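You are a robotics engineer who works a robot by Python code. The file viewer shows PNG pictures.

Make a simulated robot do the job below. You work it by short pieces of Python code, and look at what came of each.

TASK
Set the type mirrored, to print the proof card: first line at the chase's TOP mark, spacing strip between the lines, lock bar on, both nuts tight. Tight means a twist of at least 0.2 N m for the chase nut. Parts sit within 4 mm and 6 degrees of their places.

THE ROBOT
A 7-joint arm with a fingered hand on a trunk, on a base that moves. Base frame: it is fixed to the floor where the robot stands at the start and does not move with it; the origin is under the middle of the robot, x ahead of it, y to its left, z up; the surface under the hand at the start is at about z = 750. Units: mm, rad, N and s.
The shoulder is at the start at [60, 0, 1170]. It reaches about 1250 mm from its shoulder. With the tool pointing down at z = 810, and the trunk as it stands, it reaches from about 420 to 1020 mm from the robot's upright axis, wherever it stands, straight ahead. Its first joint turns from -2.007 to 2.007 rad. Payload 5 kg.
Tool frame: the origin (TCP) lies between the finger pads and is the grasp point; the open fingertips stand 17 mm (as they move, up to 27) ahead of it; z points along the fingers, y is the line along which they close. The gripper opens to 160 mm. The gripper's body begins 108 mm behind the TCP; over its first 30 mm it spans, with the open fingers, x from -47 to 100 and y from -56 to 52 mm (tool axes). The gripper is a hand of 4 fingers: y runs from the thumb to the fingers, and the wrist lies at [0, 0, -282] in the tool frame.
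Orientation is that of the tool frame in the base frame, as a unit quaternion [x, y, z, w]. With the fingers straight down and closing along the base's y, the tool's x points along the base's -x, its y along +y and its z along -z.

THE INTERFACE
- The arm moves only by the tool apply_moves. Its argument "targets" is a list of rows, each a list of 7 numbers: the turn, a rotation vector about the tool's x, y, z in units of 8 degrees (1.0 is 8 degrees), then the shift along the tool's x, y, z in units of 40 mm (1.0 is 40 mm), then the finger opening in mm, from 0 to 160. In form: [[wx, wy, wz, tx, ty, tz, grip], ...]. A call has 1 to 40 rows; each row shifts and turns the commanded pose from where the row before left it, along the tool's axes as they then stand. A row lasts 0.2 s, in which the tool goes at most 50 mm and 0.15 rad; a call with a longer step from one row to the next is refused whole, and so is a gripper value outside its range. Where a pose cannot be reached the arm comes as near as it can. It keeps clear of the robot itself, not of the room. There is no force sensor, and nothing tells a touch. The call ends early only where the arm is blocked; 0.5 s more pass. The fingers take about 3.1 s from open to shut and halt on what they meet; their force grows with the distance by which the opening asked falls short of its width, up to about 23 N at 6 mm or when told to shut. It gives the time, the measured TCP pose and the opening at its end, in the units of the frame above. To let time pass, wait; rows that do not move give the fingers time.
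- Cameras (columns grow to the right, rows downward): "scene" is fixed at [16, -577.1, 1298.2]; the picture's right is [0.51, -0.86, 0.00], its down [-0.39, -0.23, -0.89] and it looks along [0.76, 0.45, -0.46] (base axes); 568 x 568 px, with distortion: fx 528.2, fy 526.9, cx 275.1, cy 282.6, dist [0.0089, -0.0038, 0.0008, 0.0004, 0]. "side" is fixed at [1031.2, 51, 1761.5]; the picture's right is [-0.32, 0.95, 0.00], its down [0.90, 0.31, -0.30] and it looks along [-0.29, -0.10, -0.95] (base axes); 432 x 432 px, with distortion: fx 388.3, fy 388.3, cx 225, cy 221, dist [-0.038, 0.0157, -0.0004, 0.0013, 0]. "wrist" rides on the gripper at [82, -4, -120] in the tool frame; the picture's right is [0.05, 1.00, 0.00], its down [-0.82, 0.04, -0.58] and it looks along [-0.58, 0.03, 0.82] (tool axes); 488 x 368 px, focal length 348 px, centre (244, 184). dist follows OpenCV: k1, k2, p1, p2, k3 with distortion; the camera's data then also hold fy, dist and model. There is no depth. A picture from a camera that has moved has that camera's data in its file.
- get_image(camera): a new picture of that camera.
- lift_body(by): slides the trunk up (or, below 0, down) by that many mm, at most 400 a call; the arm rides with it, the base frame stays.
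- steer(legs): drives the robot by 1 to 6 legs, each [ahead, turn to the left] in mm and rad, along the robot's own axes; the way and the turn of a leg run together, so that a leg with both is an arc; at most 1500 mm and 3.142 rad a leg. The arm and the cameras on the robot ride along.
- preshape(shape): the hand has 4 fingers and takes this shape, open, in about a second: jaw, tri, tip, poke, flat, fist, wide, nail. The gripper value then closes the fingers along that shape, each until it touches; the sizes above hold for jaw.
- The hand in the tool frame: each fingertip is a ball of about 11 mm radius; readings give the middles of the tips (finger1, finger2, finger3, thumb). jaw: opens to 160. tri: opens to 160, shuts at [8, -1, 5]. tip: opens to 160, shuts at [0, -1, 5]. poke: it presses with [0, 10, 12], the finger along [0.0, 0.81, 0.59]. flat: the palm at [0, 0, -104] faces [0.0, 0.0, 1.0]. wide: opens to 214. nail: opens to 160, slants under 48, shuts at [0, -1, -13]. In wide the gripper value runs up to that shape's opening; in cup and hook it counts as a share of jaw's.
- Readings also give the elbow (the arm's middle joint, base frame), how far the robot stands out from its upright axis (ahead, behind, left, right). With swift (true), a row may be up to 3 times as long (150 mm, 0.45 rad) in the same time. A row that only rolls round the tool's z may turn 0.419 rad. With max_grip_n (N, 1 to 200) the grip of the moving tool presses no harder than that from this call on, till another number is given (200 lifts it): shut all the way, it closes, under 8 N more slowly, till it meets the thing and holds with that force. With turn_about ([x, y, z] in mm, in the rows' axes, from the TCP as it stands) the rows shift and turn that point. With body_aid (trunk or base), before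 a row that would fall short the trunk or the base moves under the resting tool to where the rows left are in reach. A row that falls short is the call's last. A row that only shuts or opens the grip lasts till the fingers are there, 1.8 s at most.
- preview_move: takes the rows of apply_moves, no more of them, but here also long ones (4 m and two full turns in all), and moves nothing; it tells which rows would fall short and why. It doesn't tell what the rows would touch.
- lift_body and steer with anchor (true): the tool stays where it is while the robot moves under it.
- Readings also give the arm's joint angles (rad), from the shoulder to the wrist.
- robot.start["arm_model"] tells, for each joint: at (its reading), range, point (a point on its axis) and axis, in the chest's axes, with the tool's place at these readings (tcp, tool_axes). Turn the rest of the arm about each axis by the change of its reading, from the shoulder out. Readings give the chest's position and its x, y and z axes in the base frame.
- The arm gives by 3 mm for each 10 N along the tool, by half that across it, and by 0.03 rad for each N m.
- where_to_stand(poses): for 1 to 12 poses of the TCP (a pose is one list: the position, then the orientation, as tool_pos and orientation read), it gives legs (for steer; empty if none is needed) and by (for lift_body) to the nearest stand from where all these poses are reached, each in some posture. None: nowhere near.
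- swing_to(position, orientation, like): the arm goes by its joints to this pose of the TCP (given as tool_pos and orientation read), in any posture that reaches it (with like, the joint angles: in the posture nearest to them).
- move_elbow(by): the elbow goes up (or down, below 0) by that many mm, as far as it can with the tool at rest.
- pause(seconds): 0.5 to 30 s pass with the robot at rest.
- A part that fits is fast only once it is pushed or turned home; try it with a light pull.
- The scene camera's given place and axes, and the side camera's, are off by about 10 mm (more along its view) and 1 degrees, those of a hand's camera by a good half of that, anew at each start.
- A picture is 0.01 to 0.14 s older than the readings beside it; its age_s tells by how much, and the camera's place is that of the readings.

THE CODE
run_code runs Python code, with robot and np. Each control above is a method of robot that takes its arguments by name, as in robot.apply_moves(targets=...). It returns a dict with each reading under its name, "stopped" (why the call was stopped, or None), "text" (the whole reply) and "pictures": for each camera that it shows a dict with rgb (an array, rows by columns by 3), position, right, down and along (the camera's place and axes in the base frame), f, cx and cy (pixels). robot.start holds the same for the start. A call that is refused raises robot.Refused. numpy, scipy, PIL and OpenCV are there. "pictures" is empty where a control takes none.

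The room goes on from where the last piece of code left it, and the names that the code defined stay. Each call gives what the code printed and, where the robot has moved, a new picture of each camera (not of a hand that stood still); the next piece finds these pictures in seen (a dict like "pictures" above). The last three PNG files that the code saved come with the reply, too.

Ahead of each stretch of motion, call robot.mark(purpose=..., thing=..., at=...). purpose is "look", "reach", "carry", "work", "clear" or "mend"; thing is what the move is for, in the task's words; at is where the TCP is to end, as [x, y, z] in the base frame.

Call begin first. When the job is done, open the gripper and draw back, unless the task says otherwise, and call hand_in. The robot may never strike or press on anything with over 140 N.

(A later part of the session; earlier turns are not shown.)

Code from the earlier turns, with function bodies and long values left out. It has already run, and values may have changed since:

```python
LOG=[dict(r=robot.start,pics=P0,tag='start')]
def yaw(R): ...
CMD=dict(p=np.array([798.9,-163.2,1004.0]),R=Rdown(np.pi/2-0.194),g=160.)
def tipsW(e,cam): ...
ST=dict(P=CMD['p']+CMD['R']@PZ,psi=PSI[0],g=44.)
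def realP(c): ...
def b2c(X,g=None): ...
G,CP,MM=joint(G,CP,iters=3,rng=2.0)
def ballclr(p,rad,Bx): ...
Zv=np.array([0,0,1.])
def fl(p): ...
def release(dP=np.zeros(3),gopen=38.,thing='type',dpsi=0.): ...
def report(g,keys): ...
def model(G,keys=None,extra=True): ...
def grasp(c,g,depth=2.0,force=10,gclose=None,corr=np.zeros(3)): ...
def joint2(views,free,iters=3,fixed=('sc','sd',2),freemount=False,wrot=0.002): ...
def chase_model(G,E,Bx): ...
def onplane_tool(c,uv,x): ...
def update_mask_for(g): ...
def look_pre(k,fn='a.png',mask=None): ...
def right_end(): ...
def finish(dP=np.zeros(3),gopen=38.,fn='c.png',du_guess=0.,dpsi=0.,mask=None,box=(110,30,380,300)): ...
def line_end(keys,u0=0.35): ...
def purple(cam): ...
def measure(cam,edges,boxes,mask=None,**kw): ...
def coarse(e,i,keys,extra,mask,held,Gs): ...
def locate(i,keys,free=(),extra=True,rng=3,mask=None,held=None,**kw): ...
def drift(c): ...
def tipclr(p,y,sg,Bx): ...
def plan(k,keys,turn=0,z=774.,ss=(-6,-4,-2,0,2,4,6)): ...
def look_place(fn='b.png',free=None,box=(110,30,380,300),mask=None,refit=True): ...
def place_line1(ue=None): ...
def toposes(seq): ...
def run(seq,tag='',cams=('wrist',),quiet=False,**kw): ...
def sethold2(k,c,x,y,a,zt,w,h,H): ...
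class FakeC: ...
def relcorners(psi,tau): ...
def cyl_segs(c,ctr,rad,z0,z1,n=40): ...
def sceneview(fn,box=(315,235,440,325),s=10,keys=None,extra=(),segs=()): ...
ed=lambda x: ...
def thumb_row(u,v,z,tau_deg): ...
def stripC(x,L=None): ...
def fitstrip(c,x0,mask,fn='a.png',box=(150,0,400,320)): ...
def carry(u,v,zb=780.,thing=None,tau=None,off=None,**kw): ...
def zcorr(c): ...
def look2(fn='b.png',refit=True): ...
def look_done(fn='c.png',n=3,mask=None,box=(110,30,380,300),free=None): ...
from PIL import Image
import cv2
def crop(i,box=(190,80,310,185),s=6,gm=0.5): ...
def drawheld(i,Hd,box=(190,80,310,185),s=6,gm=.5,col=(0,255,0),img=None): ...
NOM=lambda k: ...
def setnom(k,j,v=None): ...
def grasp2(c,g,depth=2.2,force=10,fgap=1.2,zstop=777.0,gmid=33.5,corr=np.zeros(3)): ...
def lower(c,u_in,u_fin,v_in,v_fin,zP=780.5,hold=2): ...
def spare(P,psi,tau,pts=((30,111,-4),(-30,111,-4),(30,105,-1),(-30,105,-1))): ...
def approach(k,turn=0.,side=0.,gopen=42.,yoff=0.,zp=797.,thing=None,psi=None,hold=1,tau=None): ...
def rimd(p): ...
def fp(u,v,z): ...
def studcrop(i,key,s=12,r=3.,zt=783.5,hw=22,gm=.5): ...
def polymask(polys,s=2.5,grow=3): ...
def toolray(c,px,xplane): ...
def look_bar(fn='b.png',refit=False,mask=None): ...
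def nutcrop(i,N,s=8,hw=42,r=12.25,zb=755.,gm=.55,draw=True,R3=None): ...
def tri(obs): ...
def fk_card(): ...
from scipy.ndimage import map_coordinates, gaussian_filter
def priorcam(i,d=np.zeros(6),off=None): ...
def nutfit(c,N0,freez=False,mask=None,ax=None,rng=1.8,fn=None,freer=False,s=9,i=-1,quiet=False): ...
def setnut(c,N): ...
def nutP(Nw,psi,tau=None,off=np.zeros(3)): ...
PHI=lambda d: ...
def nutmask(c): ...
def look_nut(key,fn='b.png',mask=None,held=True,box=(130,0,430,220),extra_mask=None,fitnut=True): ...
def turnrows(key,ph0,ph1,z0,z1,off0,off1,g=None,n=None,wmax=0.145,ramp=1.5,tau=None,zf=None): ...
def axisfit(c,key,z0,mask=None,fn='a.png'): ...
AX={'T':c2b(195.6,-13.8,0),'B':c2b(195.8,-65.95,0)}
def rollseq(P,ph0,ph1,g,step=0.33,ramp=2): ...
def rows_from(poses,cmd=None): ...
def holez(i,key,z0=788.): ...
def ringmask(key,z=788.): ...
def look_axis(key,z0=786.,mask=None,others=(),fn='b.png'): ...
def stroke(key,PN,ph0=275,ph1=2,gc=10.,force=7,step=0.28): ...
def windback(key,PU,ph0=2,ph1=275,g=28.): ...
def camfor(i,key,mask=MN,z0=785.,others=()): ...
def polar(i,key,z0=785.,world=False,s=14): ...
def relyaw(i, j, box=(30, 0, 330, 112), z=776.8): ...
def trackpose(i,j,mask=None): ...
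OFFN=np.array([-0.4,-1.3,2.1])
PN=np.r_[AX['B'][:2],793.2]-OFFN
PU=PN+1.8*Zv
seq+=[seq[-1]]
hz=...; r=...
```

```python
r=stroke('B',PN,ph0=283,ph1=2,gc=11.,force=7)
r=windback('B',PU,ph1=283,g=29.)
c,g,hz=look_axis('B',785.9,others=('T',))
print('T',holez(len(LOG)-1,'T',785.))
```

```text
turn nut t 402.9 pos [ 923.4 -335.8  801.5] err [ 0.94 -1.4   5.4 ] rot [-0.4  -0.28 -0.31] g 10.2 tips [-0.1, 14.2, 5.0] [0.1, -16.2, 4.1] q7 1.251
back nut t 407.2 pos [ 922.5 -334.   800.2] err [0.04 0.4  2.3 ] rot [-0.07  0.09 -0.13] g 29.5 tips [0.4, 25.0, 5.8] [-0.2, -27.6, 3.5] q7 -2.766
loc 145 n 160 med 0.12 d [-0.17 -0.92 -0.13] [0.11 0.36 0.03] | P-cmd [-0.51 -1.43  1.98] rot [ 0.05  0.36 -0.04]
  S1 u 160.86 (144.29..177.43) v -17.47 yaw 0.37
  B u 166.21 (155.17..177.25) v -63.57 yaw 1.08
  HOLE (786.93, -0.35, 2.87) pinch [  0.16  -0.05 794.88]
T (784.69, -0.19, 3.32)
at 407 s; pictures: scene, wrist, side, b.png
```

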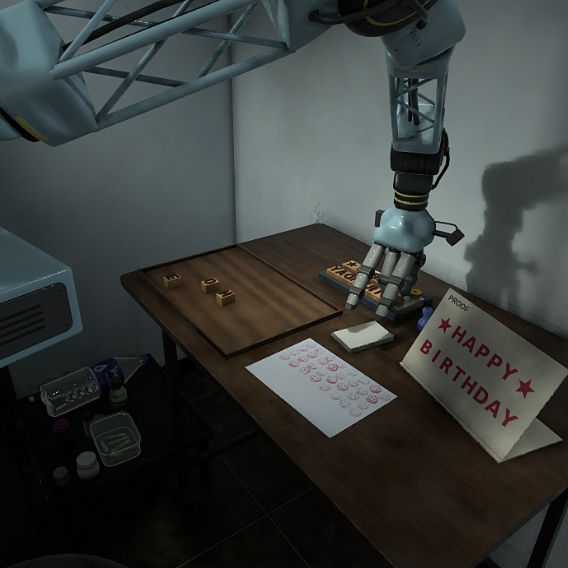

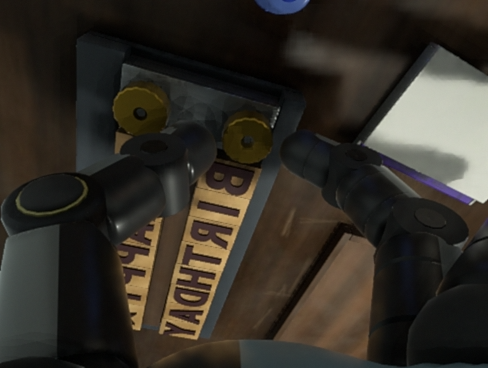

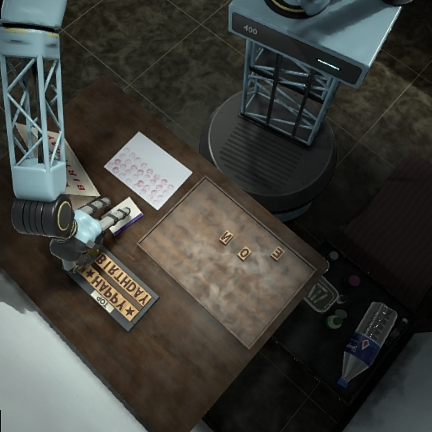

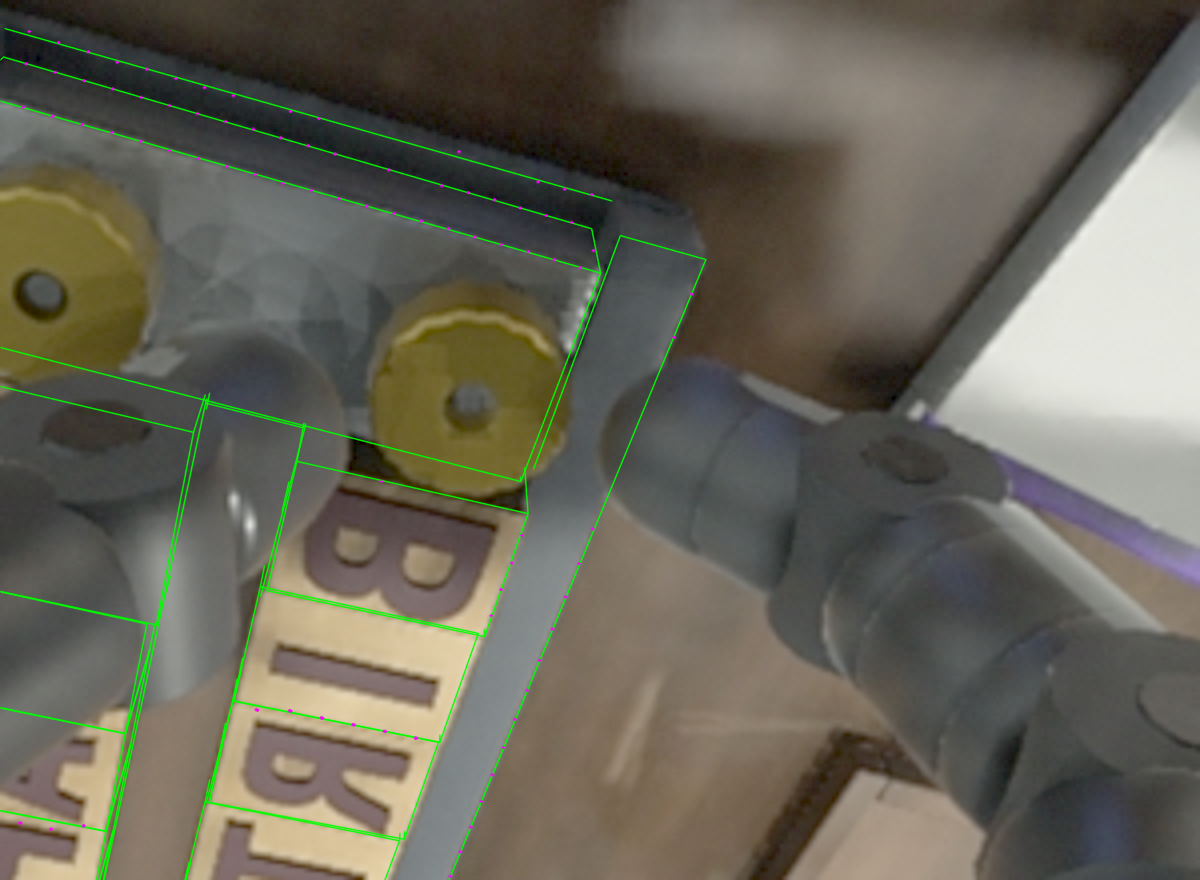

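```python
from PIL import Image
ids=[i for i in range(len(LOG)-10,len(LOG)) if LOG[i].get('tag')=='back nut']
print(ids, list(LOG[-1].keys()))
ims=[]
for i in ids:
    im=LOG[i]['rgb'] if 'rgb' in LOG[i] else LOG[i]['pics']['wrist']['rgb']
    a=(np.clip(im/255.,0,1)**0.55*255).astype(np.uint8)
    ims.append(np.array(Image.fromarray(a[105:175,213:283]).resize((420,420),Image.BICUBIC)))
while len(ims)<6: ims.append(ims[0]*0)
Image.fromarray(np.vstack([np.hstack(ims[:3]),np.hstack(ims[3:6])])).save('a.png')
```

```text
[137, 139, 141, 143, 145] ['r', 'pics', 'tag', 'cmd', 'cam0', 'cam', 'd', 'M', 'G']
at 407 s; pictures: a.png
```

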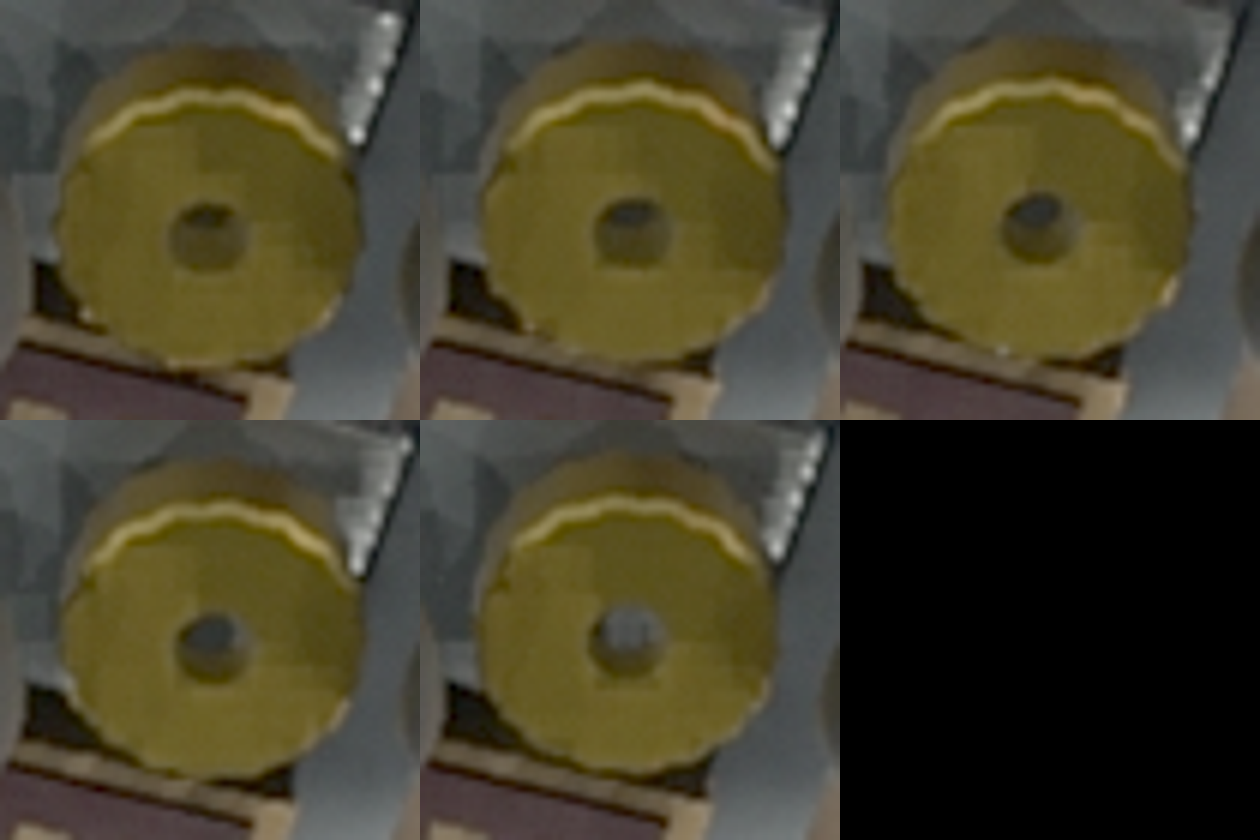

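```python
def rimz(i,key,z0):
    c=LOG[i]['cam']; S=AX[key]
    N=nutfit(c,np.r_[S[:2],z0],mask=None,rng=2.5,quiet=True)
    d=N-c.C; d/=np.linalg.norm(d); h=d[:2]; t=((S[:2]-N[:2])@h)/(h@h); Nz=N+d*t
    return round(float(Nz[2]),2),round(float(np.cross(h/np.linalg.norm(h),Nz[:2]-S[:2])),2)
for i,z in zip(ids,(789,788.2,787.5,786.7,786)):
    print(i,rimz(i,'B',z),rimz(i,'T',785), holez(i,'T',785))
```

```text
137 (789.08, -0.06) (785.27, -0.03) (784.92, -0.01, 3.32)
139 (788.24, 0.08) (785.21, -0.01) (784.9, 0.01, 3.3)
141 (787.53, 0.13) (785.3, -0.03) (784.87, -0.02, 3.32)
143 (786.63, -0.02) (785.07, -0.11) (784.66, -0.06, 3.32)
145 (786.08, -0.14) (785.1, -0.18) (784.69, -0.19, 3.32)
at 407 s; pictures: none, as the robot has not moved
```

```python
PN2=PN-np.array([0,0,0.6])
r=stroke('B',PN2,ph0=283,ph1=2,gc=9.5,force=7)
i_end=len(LOG)-1
c=camfor(i_end,'B',others=('T',)); print('end',rimz(i_end,'B',785.3),rimz(i_end,'T',785.), np.round(b2c(realP(c)),2))
Image.fromarray(crop(i_end,(150,60,350,220),5)).save('a.png')
```

```text
turn nut t 412.6 pos [ 921.7 -336.4  802.2] err [-0.76 -2.    6.7 ] rot [-0.25 -0.07 -0.31] g 12.2 tips [0.3, 12.6, 4.1] [-0.7, -13.9, 2.4] q7 1.246
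loc 146 n 193 med 0.18 d [ 0.26 -0.63 -0.11] [-0.01  0.39 -0.05] | P-cmd [-0.67 -2.67  4.69] rot [-0.13  0.39 -0.27]
end (785.35, -0.91) (783.79, -0.55) [197.07 -65.64 795.19]
at 413 s; pictures: scene, wrist, side, a.png
```

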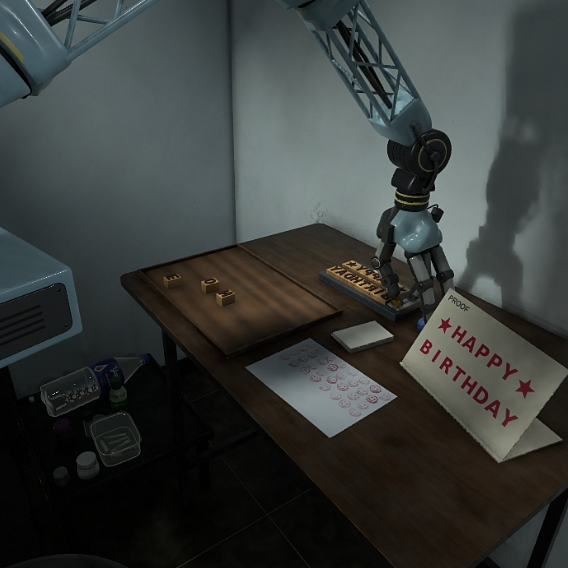

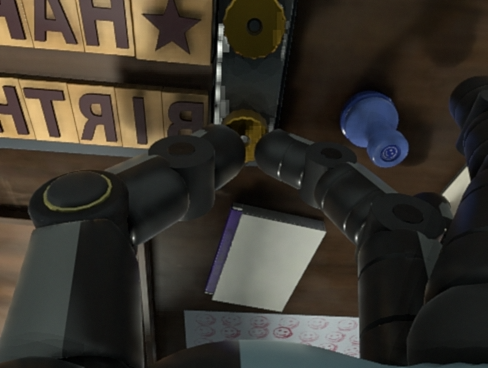

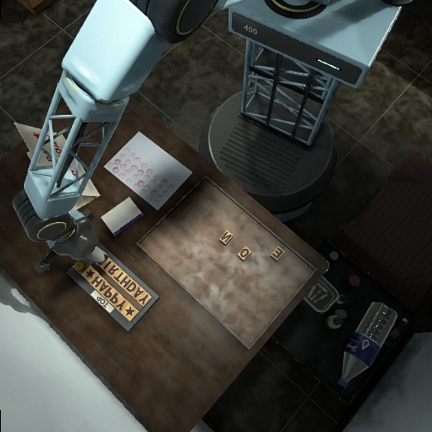

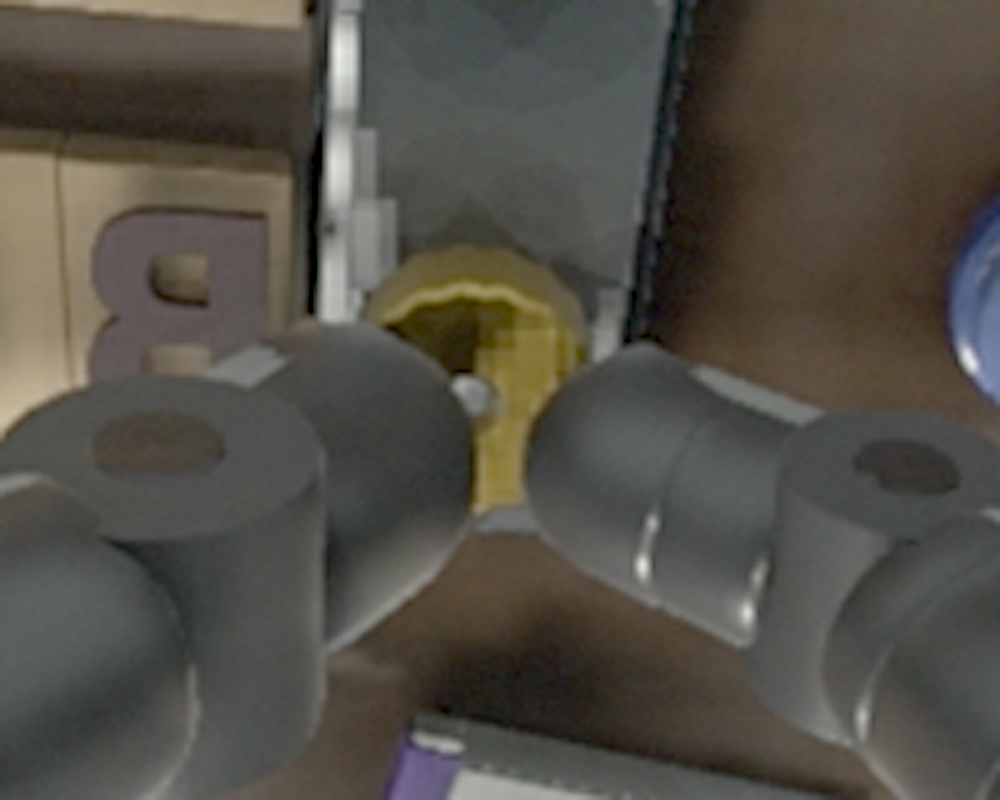

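```python
r=windback('B',PU,ph1=283,g=29.)
c,g,hz=look_axis('B',785.3,others=('T',))
i=len(LOG)-1; print(rimz(i,'B',785.3),rimz(i,'T',785), holez(i,'T',785))
```

```text
back nut t 416.6 pos [ 921.3 -334.9  799.4] err [-1.16 -0.5   1.5 ] rot [-0.34 -0.14  0.03] g 29.7 tips [0.2, 25.1, 6.0] [0.0, -27.1, 4.0] q7 -2.763
loc 147 n 168 med 0.13 d [-0.32 -1.43  0.68] [0.12 0.37 0.06] | P-cmd [-0.95 -2.58  2.43] rot [-0.1   0.28  0.08]
  S1 u 160.86 (144.29..177.43) v -17.41 yaw 0.40
  B u 166.25 (155.21..177.29) v -63.57 yaw 1.04
  HOLE (785.56, -0.47, 3.05) pinch [  1.4   -0.02 795.33]
(785.55, -0.21) (785.0, -0.29) (784.57, -0.26, 3.32)
at 417 s; pictures: scene, wrist, side, b.png
```

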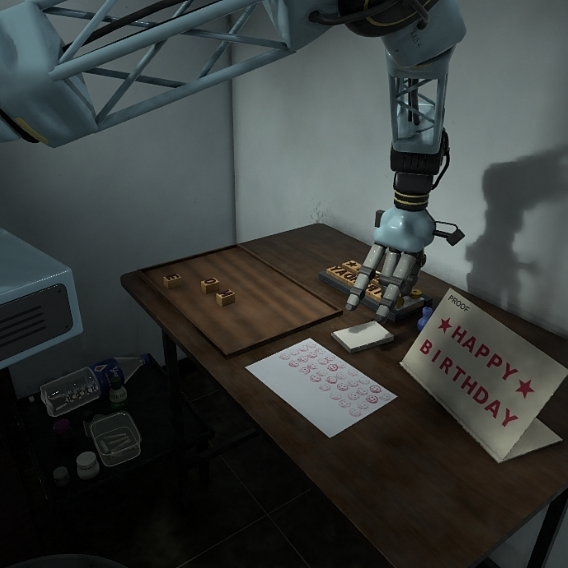

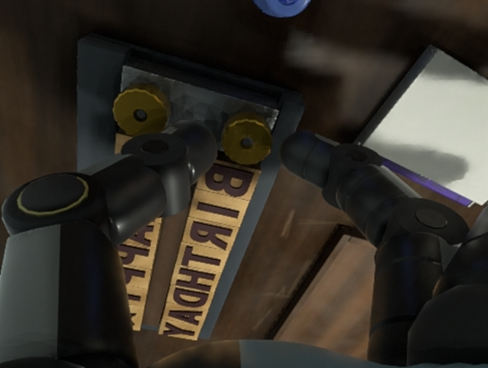

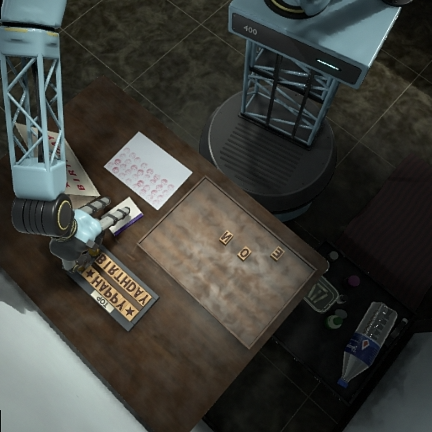

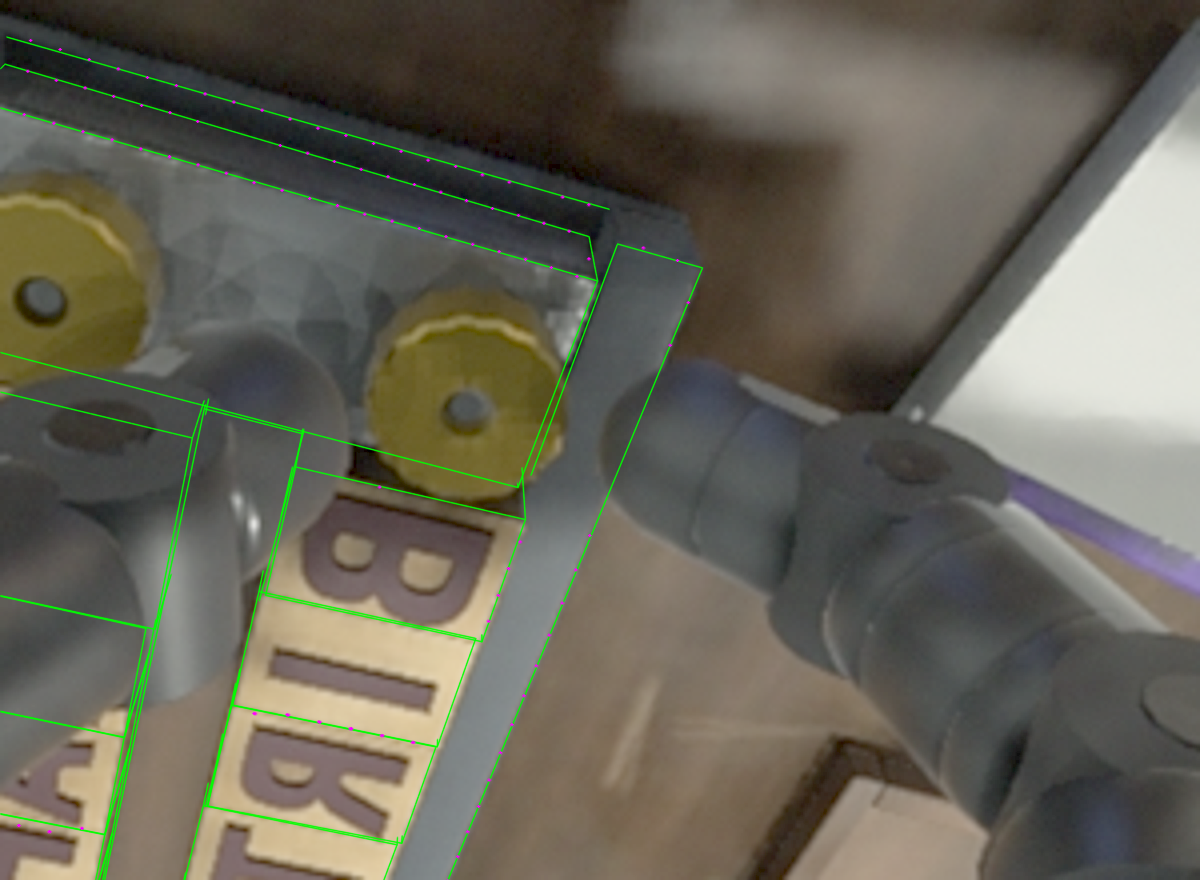

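```python
allb=[i for i in range(len(LOG)) if LOG[i].get('tag')=='back nut']; print(allb)
for i in range(112,len(LOG)): print(i,LOG[i]['tag'], round(float(np.degrees(yaw(LOG[i]['cam'].tool[1])-G['ca']))%360,1) if 'cam' in LOG[i] else None,end=' | ')
def rect(i,key,z=785.,R=15,s=14):
    c=LOG[i]['cam']; N=nutfit(c,np.r_[AX[key][:2],z],mask=None,rng=2.5,quiet=True)
    t=np.arange(-R,R,1/s); ex=np.r_[c.tool[1].apply([0,1,0])[:2],0] if hasattr(c.tool[1],'apply') else np.r_[c.tool[1][:2,1],0]
    ex/=np.linalg.norm(ex); ey=np.cross(ex,[0,0,1.])
    X=N+t[None,:,None]*ex+t[:,None,None]*ey
    p=c.proj(X).astype(np.float32); im=cv2.remap(c.rgb,p[...,0],p[...,1],cv2.INTER_CUBIC); im=np.ascontiguousarray((255*(im/255.)**.55).astype(np.uint8))
    cv2.putText(im,'%d %s'%(i,key),(2,20),0,0.6,(0,255,255),1); return im
tb=[i for i in allb if i<132 and 'cam' in LOG[i]][-4:]
Image.fromarray(np.vstack([np.hstack([rect(i,'T') for i in tb]),np.hstack([rect(i,'B') for i in allb[-4:]])])).save('a.png')
```

```text
[109, 111, 113, 115, 117, 119, 123, 137, 139, 141, 143, 145, 147]
112 turn nut None | 113 back nut 274.8 | 114 turn nut None | 115 back nut 275.0 | 116 turn nut None | 117 back nut 275.0 | 118 turn nut None | 119 back nut 118.9 | 120 firm grip 118.7 | 121 tighten 71.9 | 122 open 71.7 | 123 back nut 118.8 | 124 firm grip 118.9 | 125 tighten 71.3 | 126 open 70.7 | 127 firm grip 82.7 | 128 tighten 71.3 | 129 open 70.7 | 130 pre nut1 267.8 | 131 grip nut1 267.9 | 132 hover nut1 284.8 | 133 low nut1 284.8 | 134 low nut1 284.8 | 135 start nut1 249.6 | 136 turn nut 1.6 | 137 back nut 283.1 | 138 turn nut None | 139 back nut 283.0 | 140 turn nut None | 141 back nut 283.1 | 142 turn nut None | 143 back nut 283.1 | 144 turn nut None | 145 back nut 283.0 | 146 turn nut 1.7 | 147 back nut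 283.1 |
at 417 s; pictures: a.png
```

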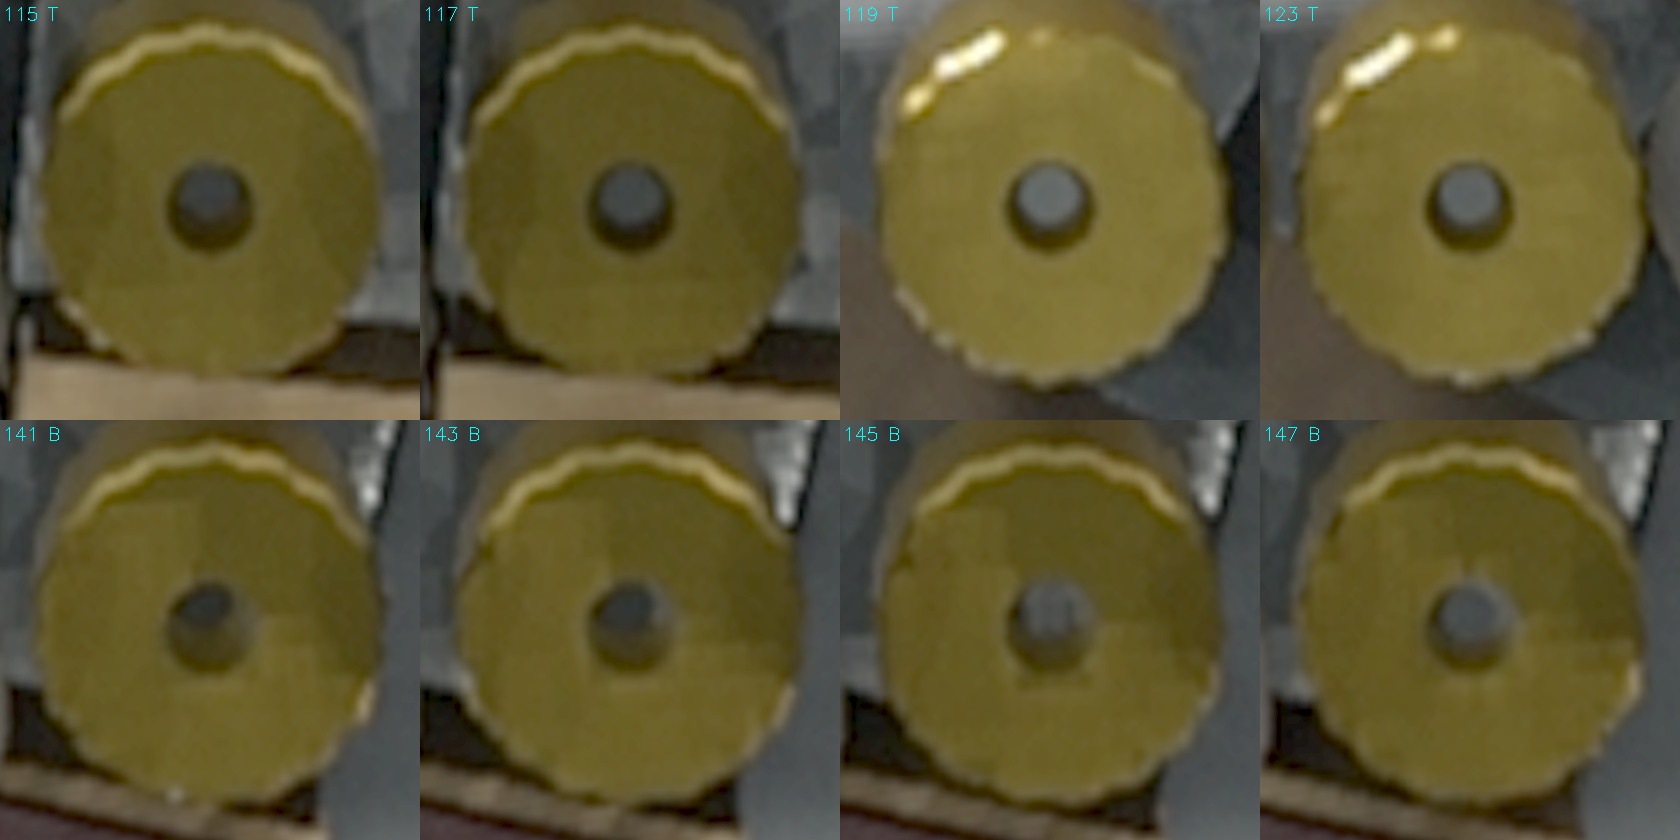

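```python
import matplotlib; matplotlib.use('Agg'); import matplotlib.pyplot as plt
fig,ax=plt.subplots(2,1,figsize=(11,9))
def prof(i,key,z=785.):
    c=LOG[i]['cam']; N=nutfit(c,np.r_[AX[key][:2],z],mask=None,rng=2.5,quiet=True)
    d=N-c.C; h=np.r_[d[:2],0]; h/=np.linalg.norm(h); e=np.cross(h,[0,0,1.]); t=np.arange(-5,5,.05)
    X=N+t[:,None,None]*h+np.linspace(-.8,.8,5)[None,:,None]*e
    p=c.proj(X); v=[map_coordinates(c.rgb[...,k].astype(float),[p[...,1],p[...,0]],order=3).mean(1) for k in range(3)]
    return t,np.array(v),np.hypot(*d[:2])/abs(d[2])
for i,key in [(113,'T'),(115,'T'),(117,'T'),(119,'T'),(123,'T'),(143,'B'),(145,'B'),(147,'B')]:
    t,v,tn=prof(i,key); b=v[2]; b=(b-b[-25:].mean())/(b.max()-b[-25:].mean()); k=np.where(b>.5)[0].max(); print(i,key,'edge',round(t[k],2),'tan',round(tn,3),'rim',rimz(i,key,785.5))
    ax[0].plot(t,b,label=f'{i}{key}',ls='-' if key=='T' else '--'); ax[1].plot(t,v[0]/v[0][-15:].mean(),ls='-' if key=='T' else '--')
ax[0].legend(); ax[0].grid(); ax[1].grid(); plt.savefig('a.png')
```

```text
Traceback (most recent call last):
  File "code181", line 1, in <module>
    import matplotlib; matplotlib.use('Agg'); import matplotlib.pyplot as plt
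    ^^^^^^^^^^^^^^^^^
ModuleNotFoundError: No module named 'matplotlib'
at 417 s; pictures: none, as the robot has not moved
```

```python
def prof(i,key,z=785.):
    c=LOG[i]['cam']; N=nutfit(c,np.r_[AX[key][:2],z],mask=None,rng=2.5,quiet=True)
    d=N-c.C; h=np.r_[d[:2],0]; h/=np.linalg.norm(h); e=np.cross(h,[0,0,1.]); t=np.arange(-5,5,.05)
    X=N+t[:,None,None]*h+np.linspace(-.8,.8,5)[None,:,None]*e
    p=c.proj(X); v=[map_coordinates(c.rgb[...,k].astype(float),[p[...,1],p[...,0]],order=3).mean(1) for k in range(3)]
    return t,np.array(v),np.hypot(*d[:2])/abs(d[2])
for i,key in [(111,'T'),(113,'T'),(115,'T'),(117,'T'),(119,'T'),(123,'T'),(139,'B'),(141,'B'),(143,'B'),(145,'B'),(147,'B')]:
    t,v,tn=prof(i,key); b=v.mean(0); m=(t>-2.2)&(t<2.6); gb=np.gradient(gaussian_filter(v[2],4)); k=np.argmin(np.where(m,gb,1e9))
    print(i,key,'edge',round(t[k],2),'tan',round(tn,3),'rim',rimz(i,key,785.5), np.round(v[2][40:180:10]).astype(int))
```

```text
111 T edge -0.4 tan 0.569 rim (787.27, 0.09) [ 3  3  7  8  7  5  3  2  1  2  1 -1  2  8]
113 T edge 0.2 tan 0.567 rim (786.56, 0.06) [ 5  5 10 11  9  9  7  2  2  1  0 -1  3 10]
115 T edge 0.45 tan 0.545 rim (786.12, 0.14) [14 16 19 20 19 17 15  9  3  1  0  0  3  9]
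117 T edge 0.85 tan 0.551 rim (785.46, 0.09) [12 20 23 24 24 24 24 21 10  2  0 -1  2  7]
119 T edge 0.85 tan 0.585 rim (786.07, -0.24) [30 45 50 50 51 52 51 42 21  5  0 -1  6 17]
123 T edge 0.85 tan 0.596 rim (785.87, -0.24) [22 39 44 44 44 44 44 37 17  5  1 -1  7 17]
139 B edge 2.15 tan 0.558 rim (788.22, 0.11) [ 3  4  8  7  6  7  6  4  4  4  3  1  3 14]
141 B edge 2.15 tan 0.547 rim (787.47, 0.1) [ 5  8 11 10  9  7  5  4  4  4  2 -1  2 11]
143 B edge 2.1 tan 0.552 rim (786.6, -0.02) [ 8 10 13 14 13 11  9  8  5  4  2 -1  3 12]
145 B edge 0.2 tan 0.552 rim (786.07, -0.13) [27 31 31 29 30 28 22 12  6  5  3  1  3  7]
147 B edge 0.75 tan 0.554 rim (785.56, -0.21) [24 25 27 28 29 27 26 22 12  7  3  0  4 11]
at 417 s; pictures: none, as the robot has not moved
```

```python
PN3=PN-np.array([0,0,0.9])
seq=[(PN3,ST['psi'],ST['g'],0.),(PN3,ST['psi'],9.5,0.)]+rollseq(PN3,283,110,9.5,step=0.28); seq+=[seq[-1]]
r=run(seq,'turn nut',max_grip_n=7)
r=run([(PN,ST['psi'],28.,0.)]*3,'open')
c,g,hz=look_axis('B',785.,others=('T',))
i=len(LOG)-1; print(rimz(i,'B',785.3)); t,v,tn=prof(i,'B'); m=(t>-2.2)&(t<2.0); gb=np.gradient(gaussian_filter(v[2],4)); print('edge',t[np.argmin(np.where(m,gb,1e9))],tn,np.round(v[2][40:180:10]).astype(int))
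for j in (119,120,123,124,127): print(j,np.round(realP(LOG[j]['cam']),2),np.round(b2c(realP(LOG[j]['cam'])),2),LOG[j]['cmd'][0],LOG[j]['r']['grip_width'])
```

```text
turn nut t 420.8 pos [ 925.8 -333.3  799.6] err [3.34 1.1  4.4 ] rot [-0.25 -0.4  -0.39] g 11.6 tips [0.1, 12.6, 5.1] [-0.3, -14.1, 2.4] q7 -0.215
open t 422.1 pos [ 921.3 -333.8  797.9] err [-1.16  0.6   1.8 ] rot [-0.41 -0.07 -0.39] g 28.5 tips [0.3, 25.4, 5.6] [0.0, -27.4, 4.1] q7 -0.213
loc 149 n 225 med 0.14 d [-0.11 -0.49  0.26] [0.77 0.13 0.48] | P-cmd [-0.87 -1.15  2.07] rot [0.48 0.06 0.23]
  S1 u 161.26 (144.69..177.83) v -17.26 yaw -0.28
  B u 166.87 (155.83..177.91) v -63.51 yaw 1.54
  HOLE (786.46, 0.33, 3.06) pinch [  0.04  -0.49 793.17]
(786.33, 0.11)
edge 1.0999999999999783 0.5489497027652667 [26 30 34 35 35 34 32 26 20 13  9  9  8 10]
119 [ 970.4  -355.53  785.4 ] [195.79 -13.66 785.4 ] [ 970.94 -354.1   787.3 ] 31.3
120 [ 970.07 -355.72  784.48] [196.1  -13.89 784.48] [ 970.94 -354.1   786.8 ] 20.1
123 [ 969.49 -354.81  784.11] [195.47 -14.77 784.11] [ 970.94 -354.1   786.8 ] 30.2
124 [ 969.01 -355.48  784.95] [196.28 -14.97 784.95] [ 970.94 -354.1   786.8 ] 20.9
127 [ 969.55 -354.53  784.23] [195.19 -14.82 784.23] [ 970.94 -354.1   786.8 ] 18.5
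at 422 s; pictures: scene, wrist, side, b.png
```

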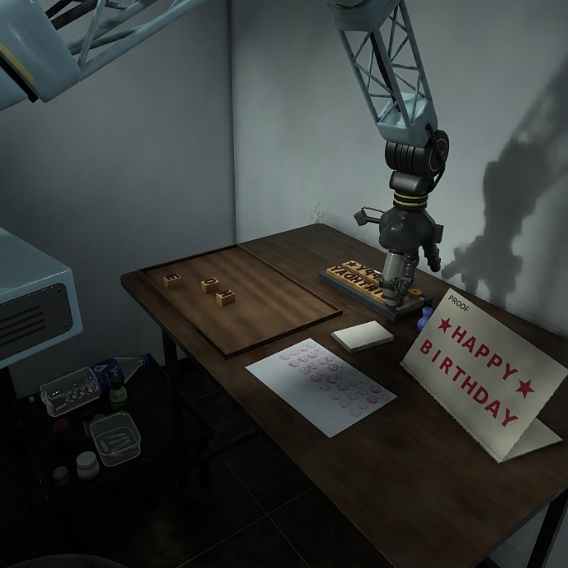

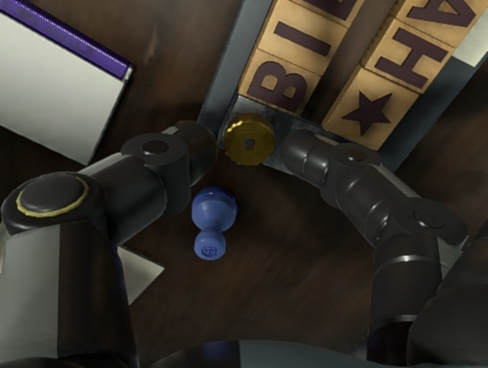

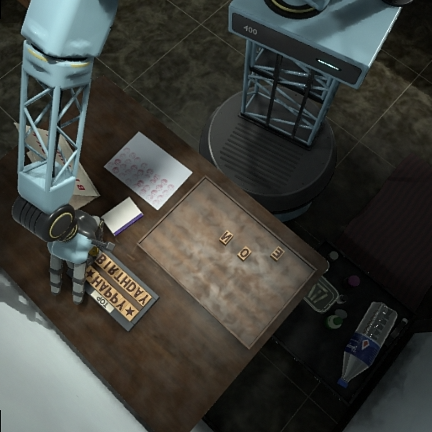

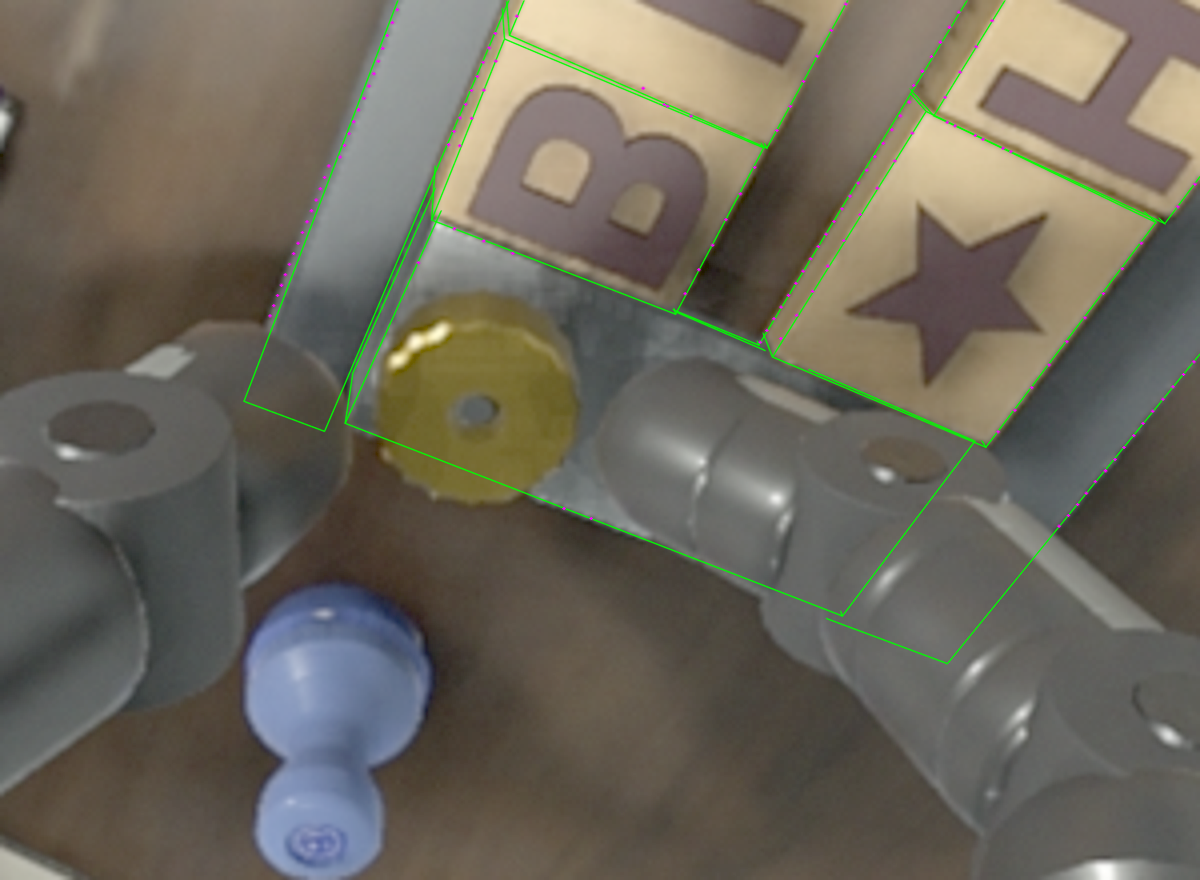

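```python
i=len(LOG)-1; c=LOG[i]['cam']; p0,R0=c.tool
def onx(px,x):
    X=c.onz(np.array([px],float),700.)[0]; d=X-c.C; Ct=R0.T@(c.C-p0); dt=R0.T@d; return Ct+dt*((x-Ct[0])/dt[0])
for x in (9,11,13): print(x,'finger joint',onx((356,155),x),'thumb joint',onx((155,147),x))
print('tip proj',c.proj(p0+R0@np.array([0,25.4,5.6])),c.proj(p0+R0@np.array([0,-27.4,4.1])))
Image.fromarray(crop(i,(200,90,440,260),5)).save('a.png'); Image.fromarray(crop(120,(200,90,440,260),5)).save('b.png')
print(LOG[120]['r']['fingertips'],LOG[121]['r']['fingertips'])
```

```text
9 finger joint [   9.     -7.51 -132.2 ] thumb joint [   9.      2.11 -141.97]
11 finger joint [  11.     -7.44 -132.3 ] thumb joint [  11.      1.92 -141.8 ]
13 finger joint [  13.     -7.37 -132.4 ] thumb joint [  13.      1.72 -141.63]
tip proj [301.47 153.  ] [188.53 148.98]
[[29.8, 107.1, -0.8], [-0.2, 19.2, 5.9], [-29.5, 107.3, -0.9], [-0.1, -21.0, 3.3]] [[29.9, 95.3, 3.7], [-0.2, 19.2, 5.9], [-29.8, 98.2, 4.6], [-0.1, -21.0, 3.3]]
at 422 s; pictures: a.png, b.png
```

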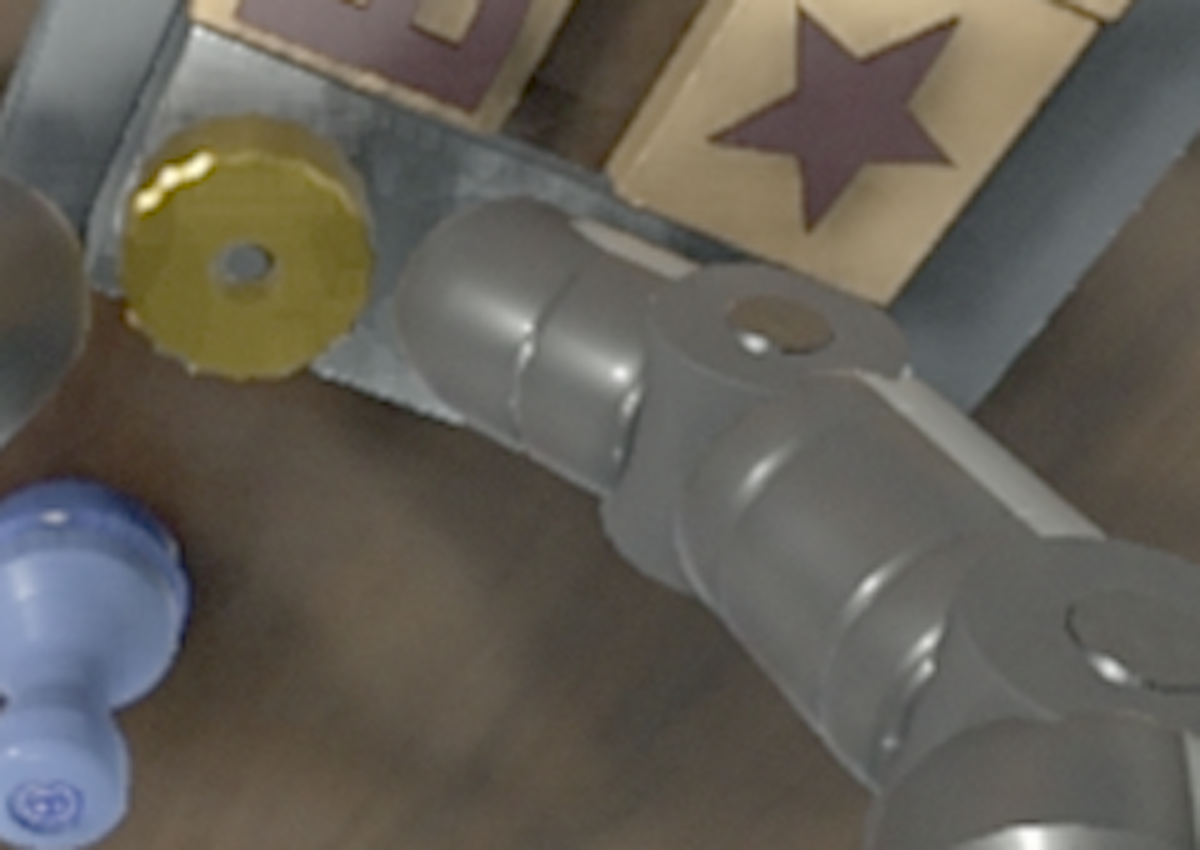

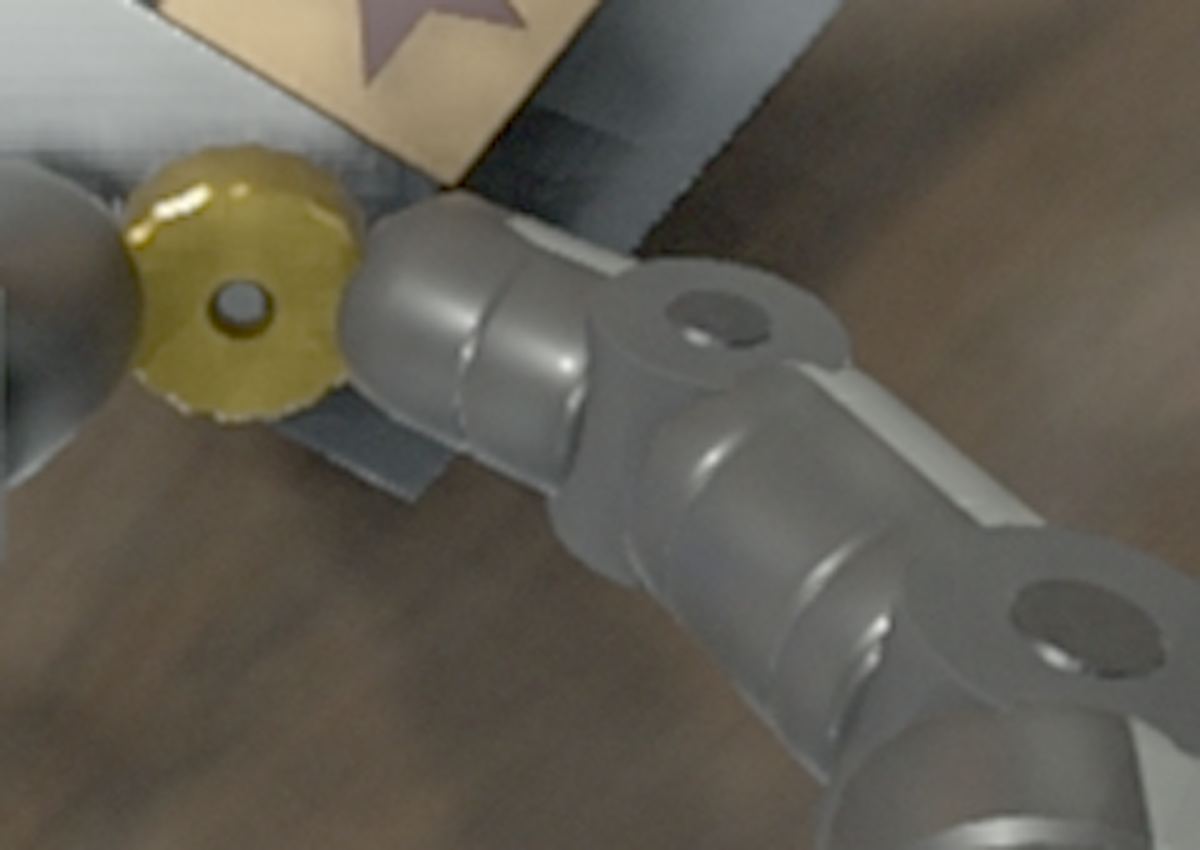

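```python
def onx(px,x):
    X=np.ravel(c.onz(np.array([px],float),700.)); d=X-c.C; Ct=R0.T@(c.C-p0); dt=R0.T@d; return Ct+dt*((x-Ct[0])/dt[0])
for x in (10,12,14): print(x,'finger joint',onx((356,155),x),'thumb joint',onx((155,147),x))
print('nail corner',onx((305,129),-0),onx((305,129),6))
```

```text
10 finger joint [ 10.    44.62 -10.98] thumb joint [ 10.   -38.3  -12.66]
12 finger joint [ 12.    43.25 -14.43] thumb joint [ 12.   -37.38 -16.07]
14 finger joint [ 14.    41.88 -17.88] thumb joint [ 14.   -36.46 -19.47]
nail corner [ 0.   30.5  30.92] [ 6.   27.91 18.76]
at 422 s; pictures: none, as the robot has not moved
```

```python
PL=np.r_[AX['B'][:2],785.0]-np.array([-0.8,-1.2,2.2])
robot.mark(purpose='work',thing='second chase nut (tighten)',at=[float(PL[0]),float(PL[1]),float(PL[2]+5)])
seq=[(PN+(PL-PN)*s,ST['psi'],28.,0.) for s in (0.4,0.8,1.0)]+[(PL,ST['psi'],28.,0.),(PL,ST['psi'],0.,0.)]
r=run(seq,'firm grip',max_grip_n=200)
i0=len(LOG)-1; c=camfor(i0,'B',others=('T',)); print(np.round(b2c(realP(c)),2), r['fingertips'])
Image.fromarray(crop(i0,(150,60,390,240),5)).save('a.png')
```

```text
firm grip t 424.2 pos [ 922.8 -333.5  789.1] err [-0.06  1.    1.3 ] rot [-0.33 -0.16 -0.39] g 22.8 tips [0.1, 20.3, 4.8] [-0.1, -21.5, 2.7] q7 -0.211
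loc 150 n 225 med 0.14 d [-0.64 -0.47  0.87] [-0.07  0.6  -0.1 ] | P-cmd [-1.05 -0.58  2.45] rot [-0.29  0.49 -0.38]
[195.22 -66.36 785.25] [[30.1, 110.3, -4.3], [0.1, 20.3, 4.8], [-30.1, 111.6, -3.6], [-0.1, -21.5, 2.7]]
at 424 s; pictures: scene, wrist, side, a.png
```

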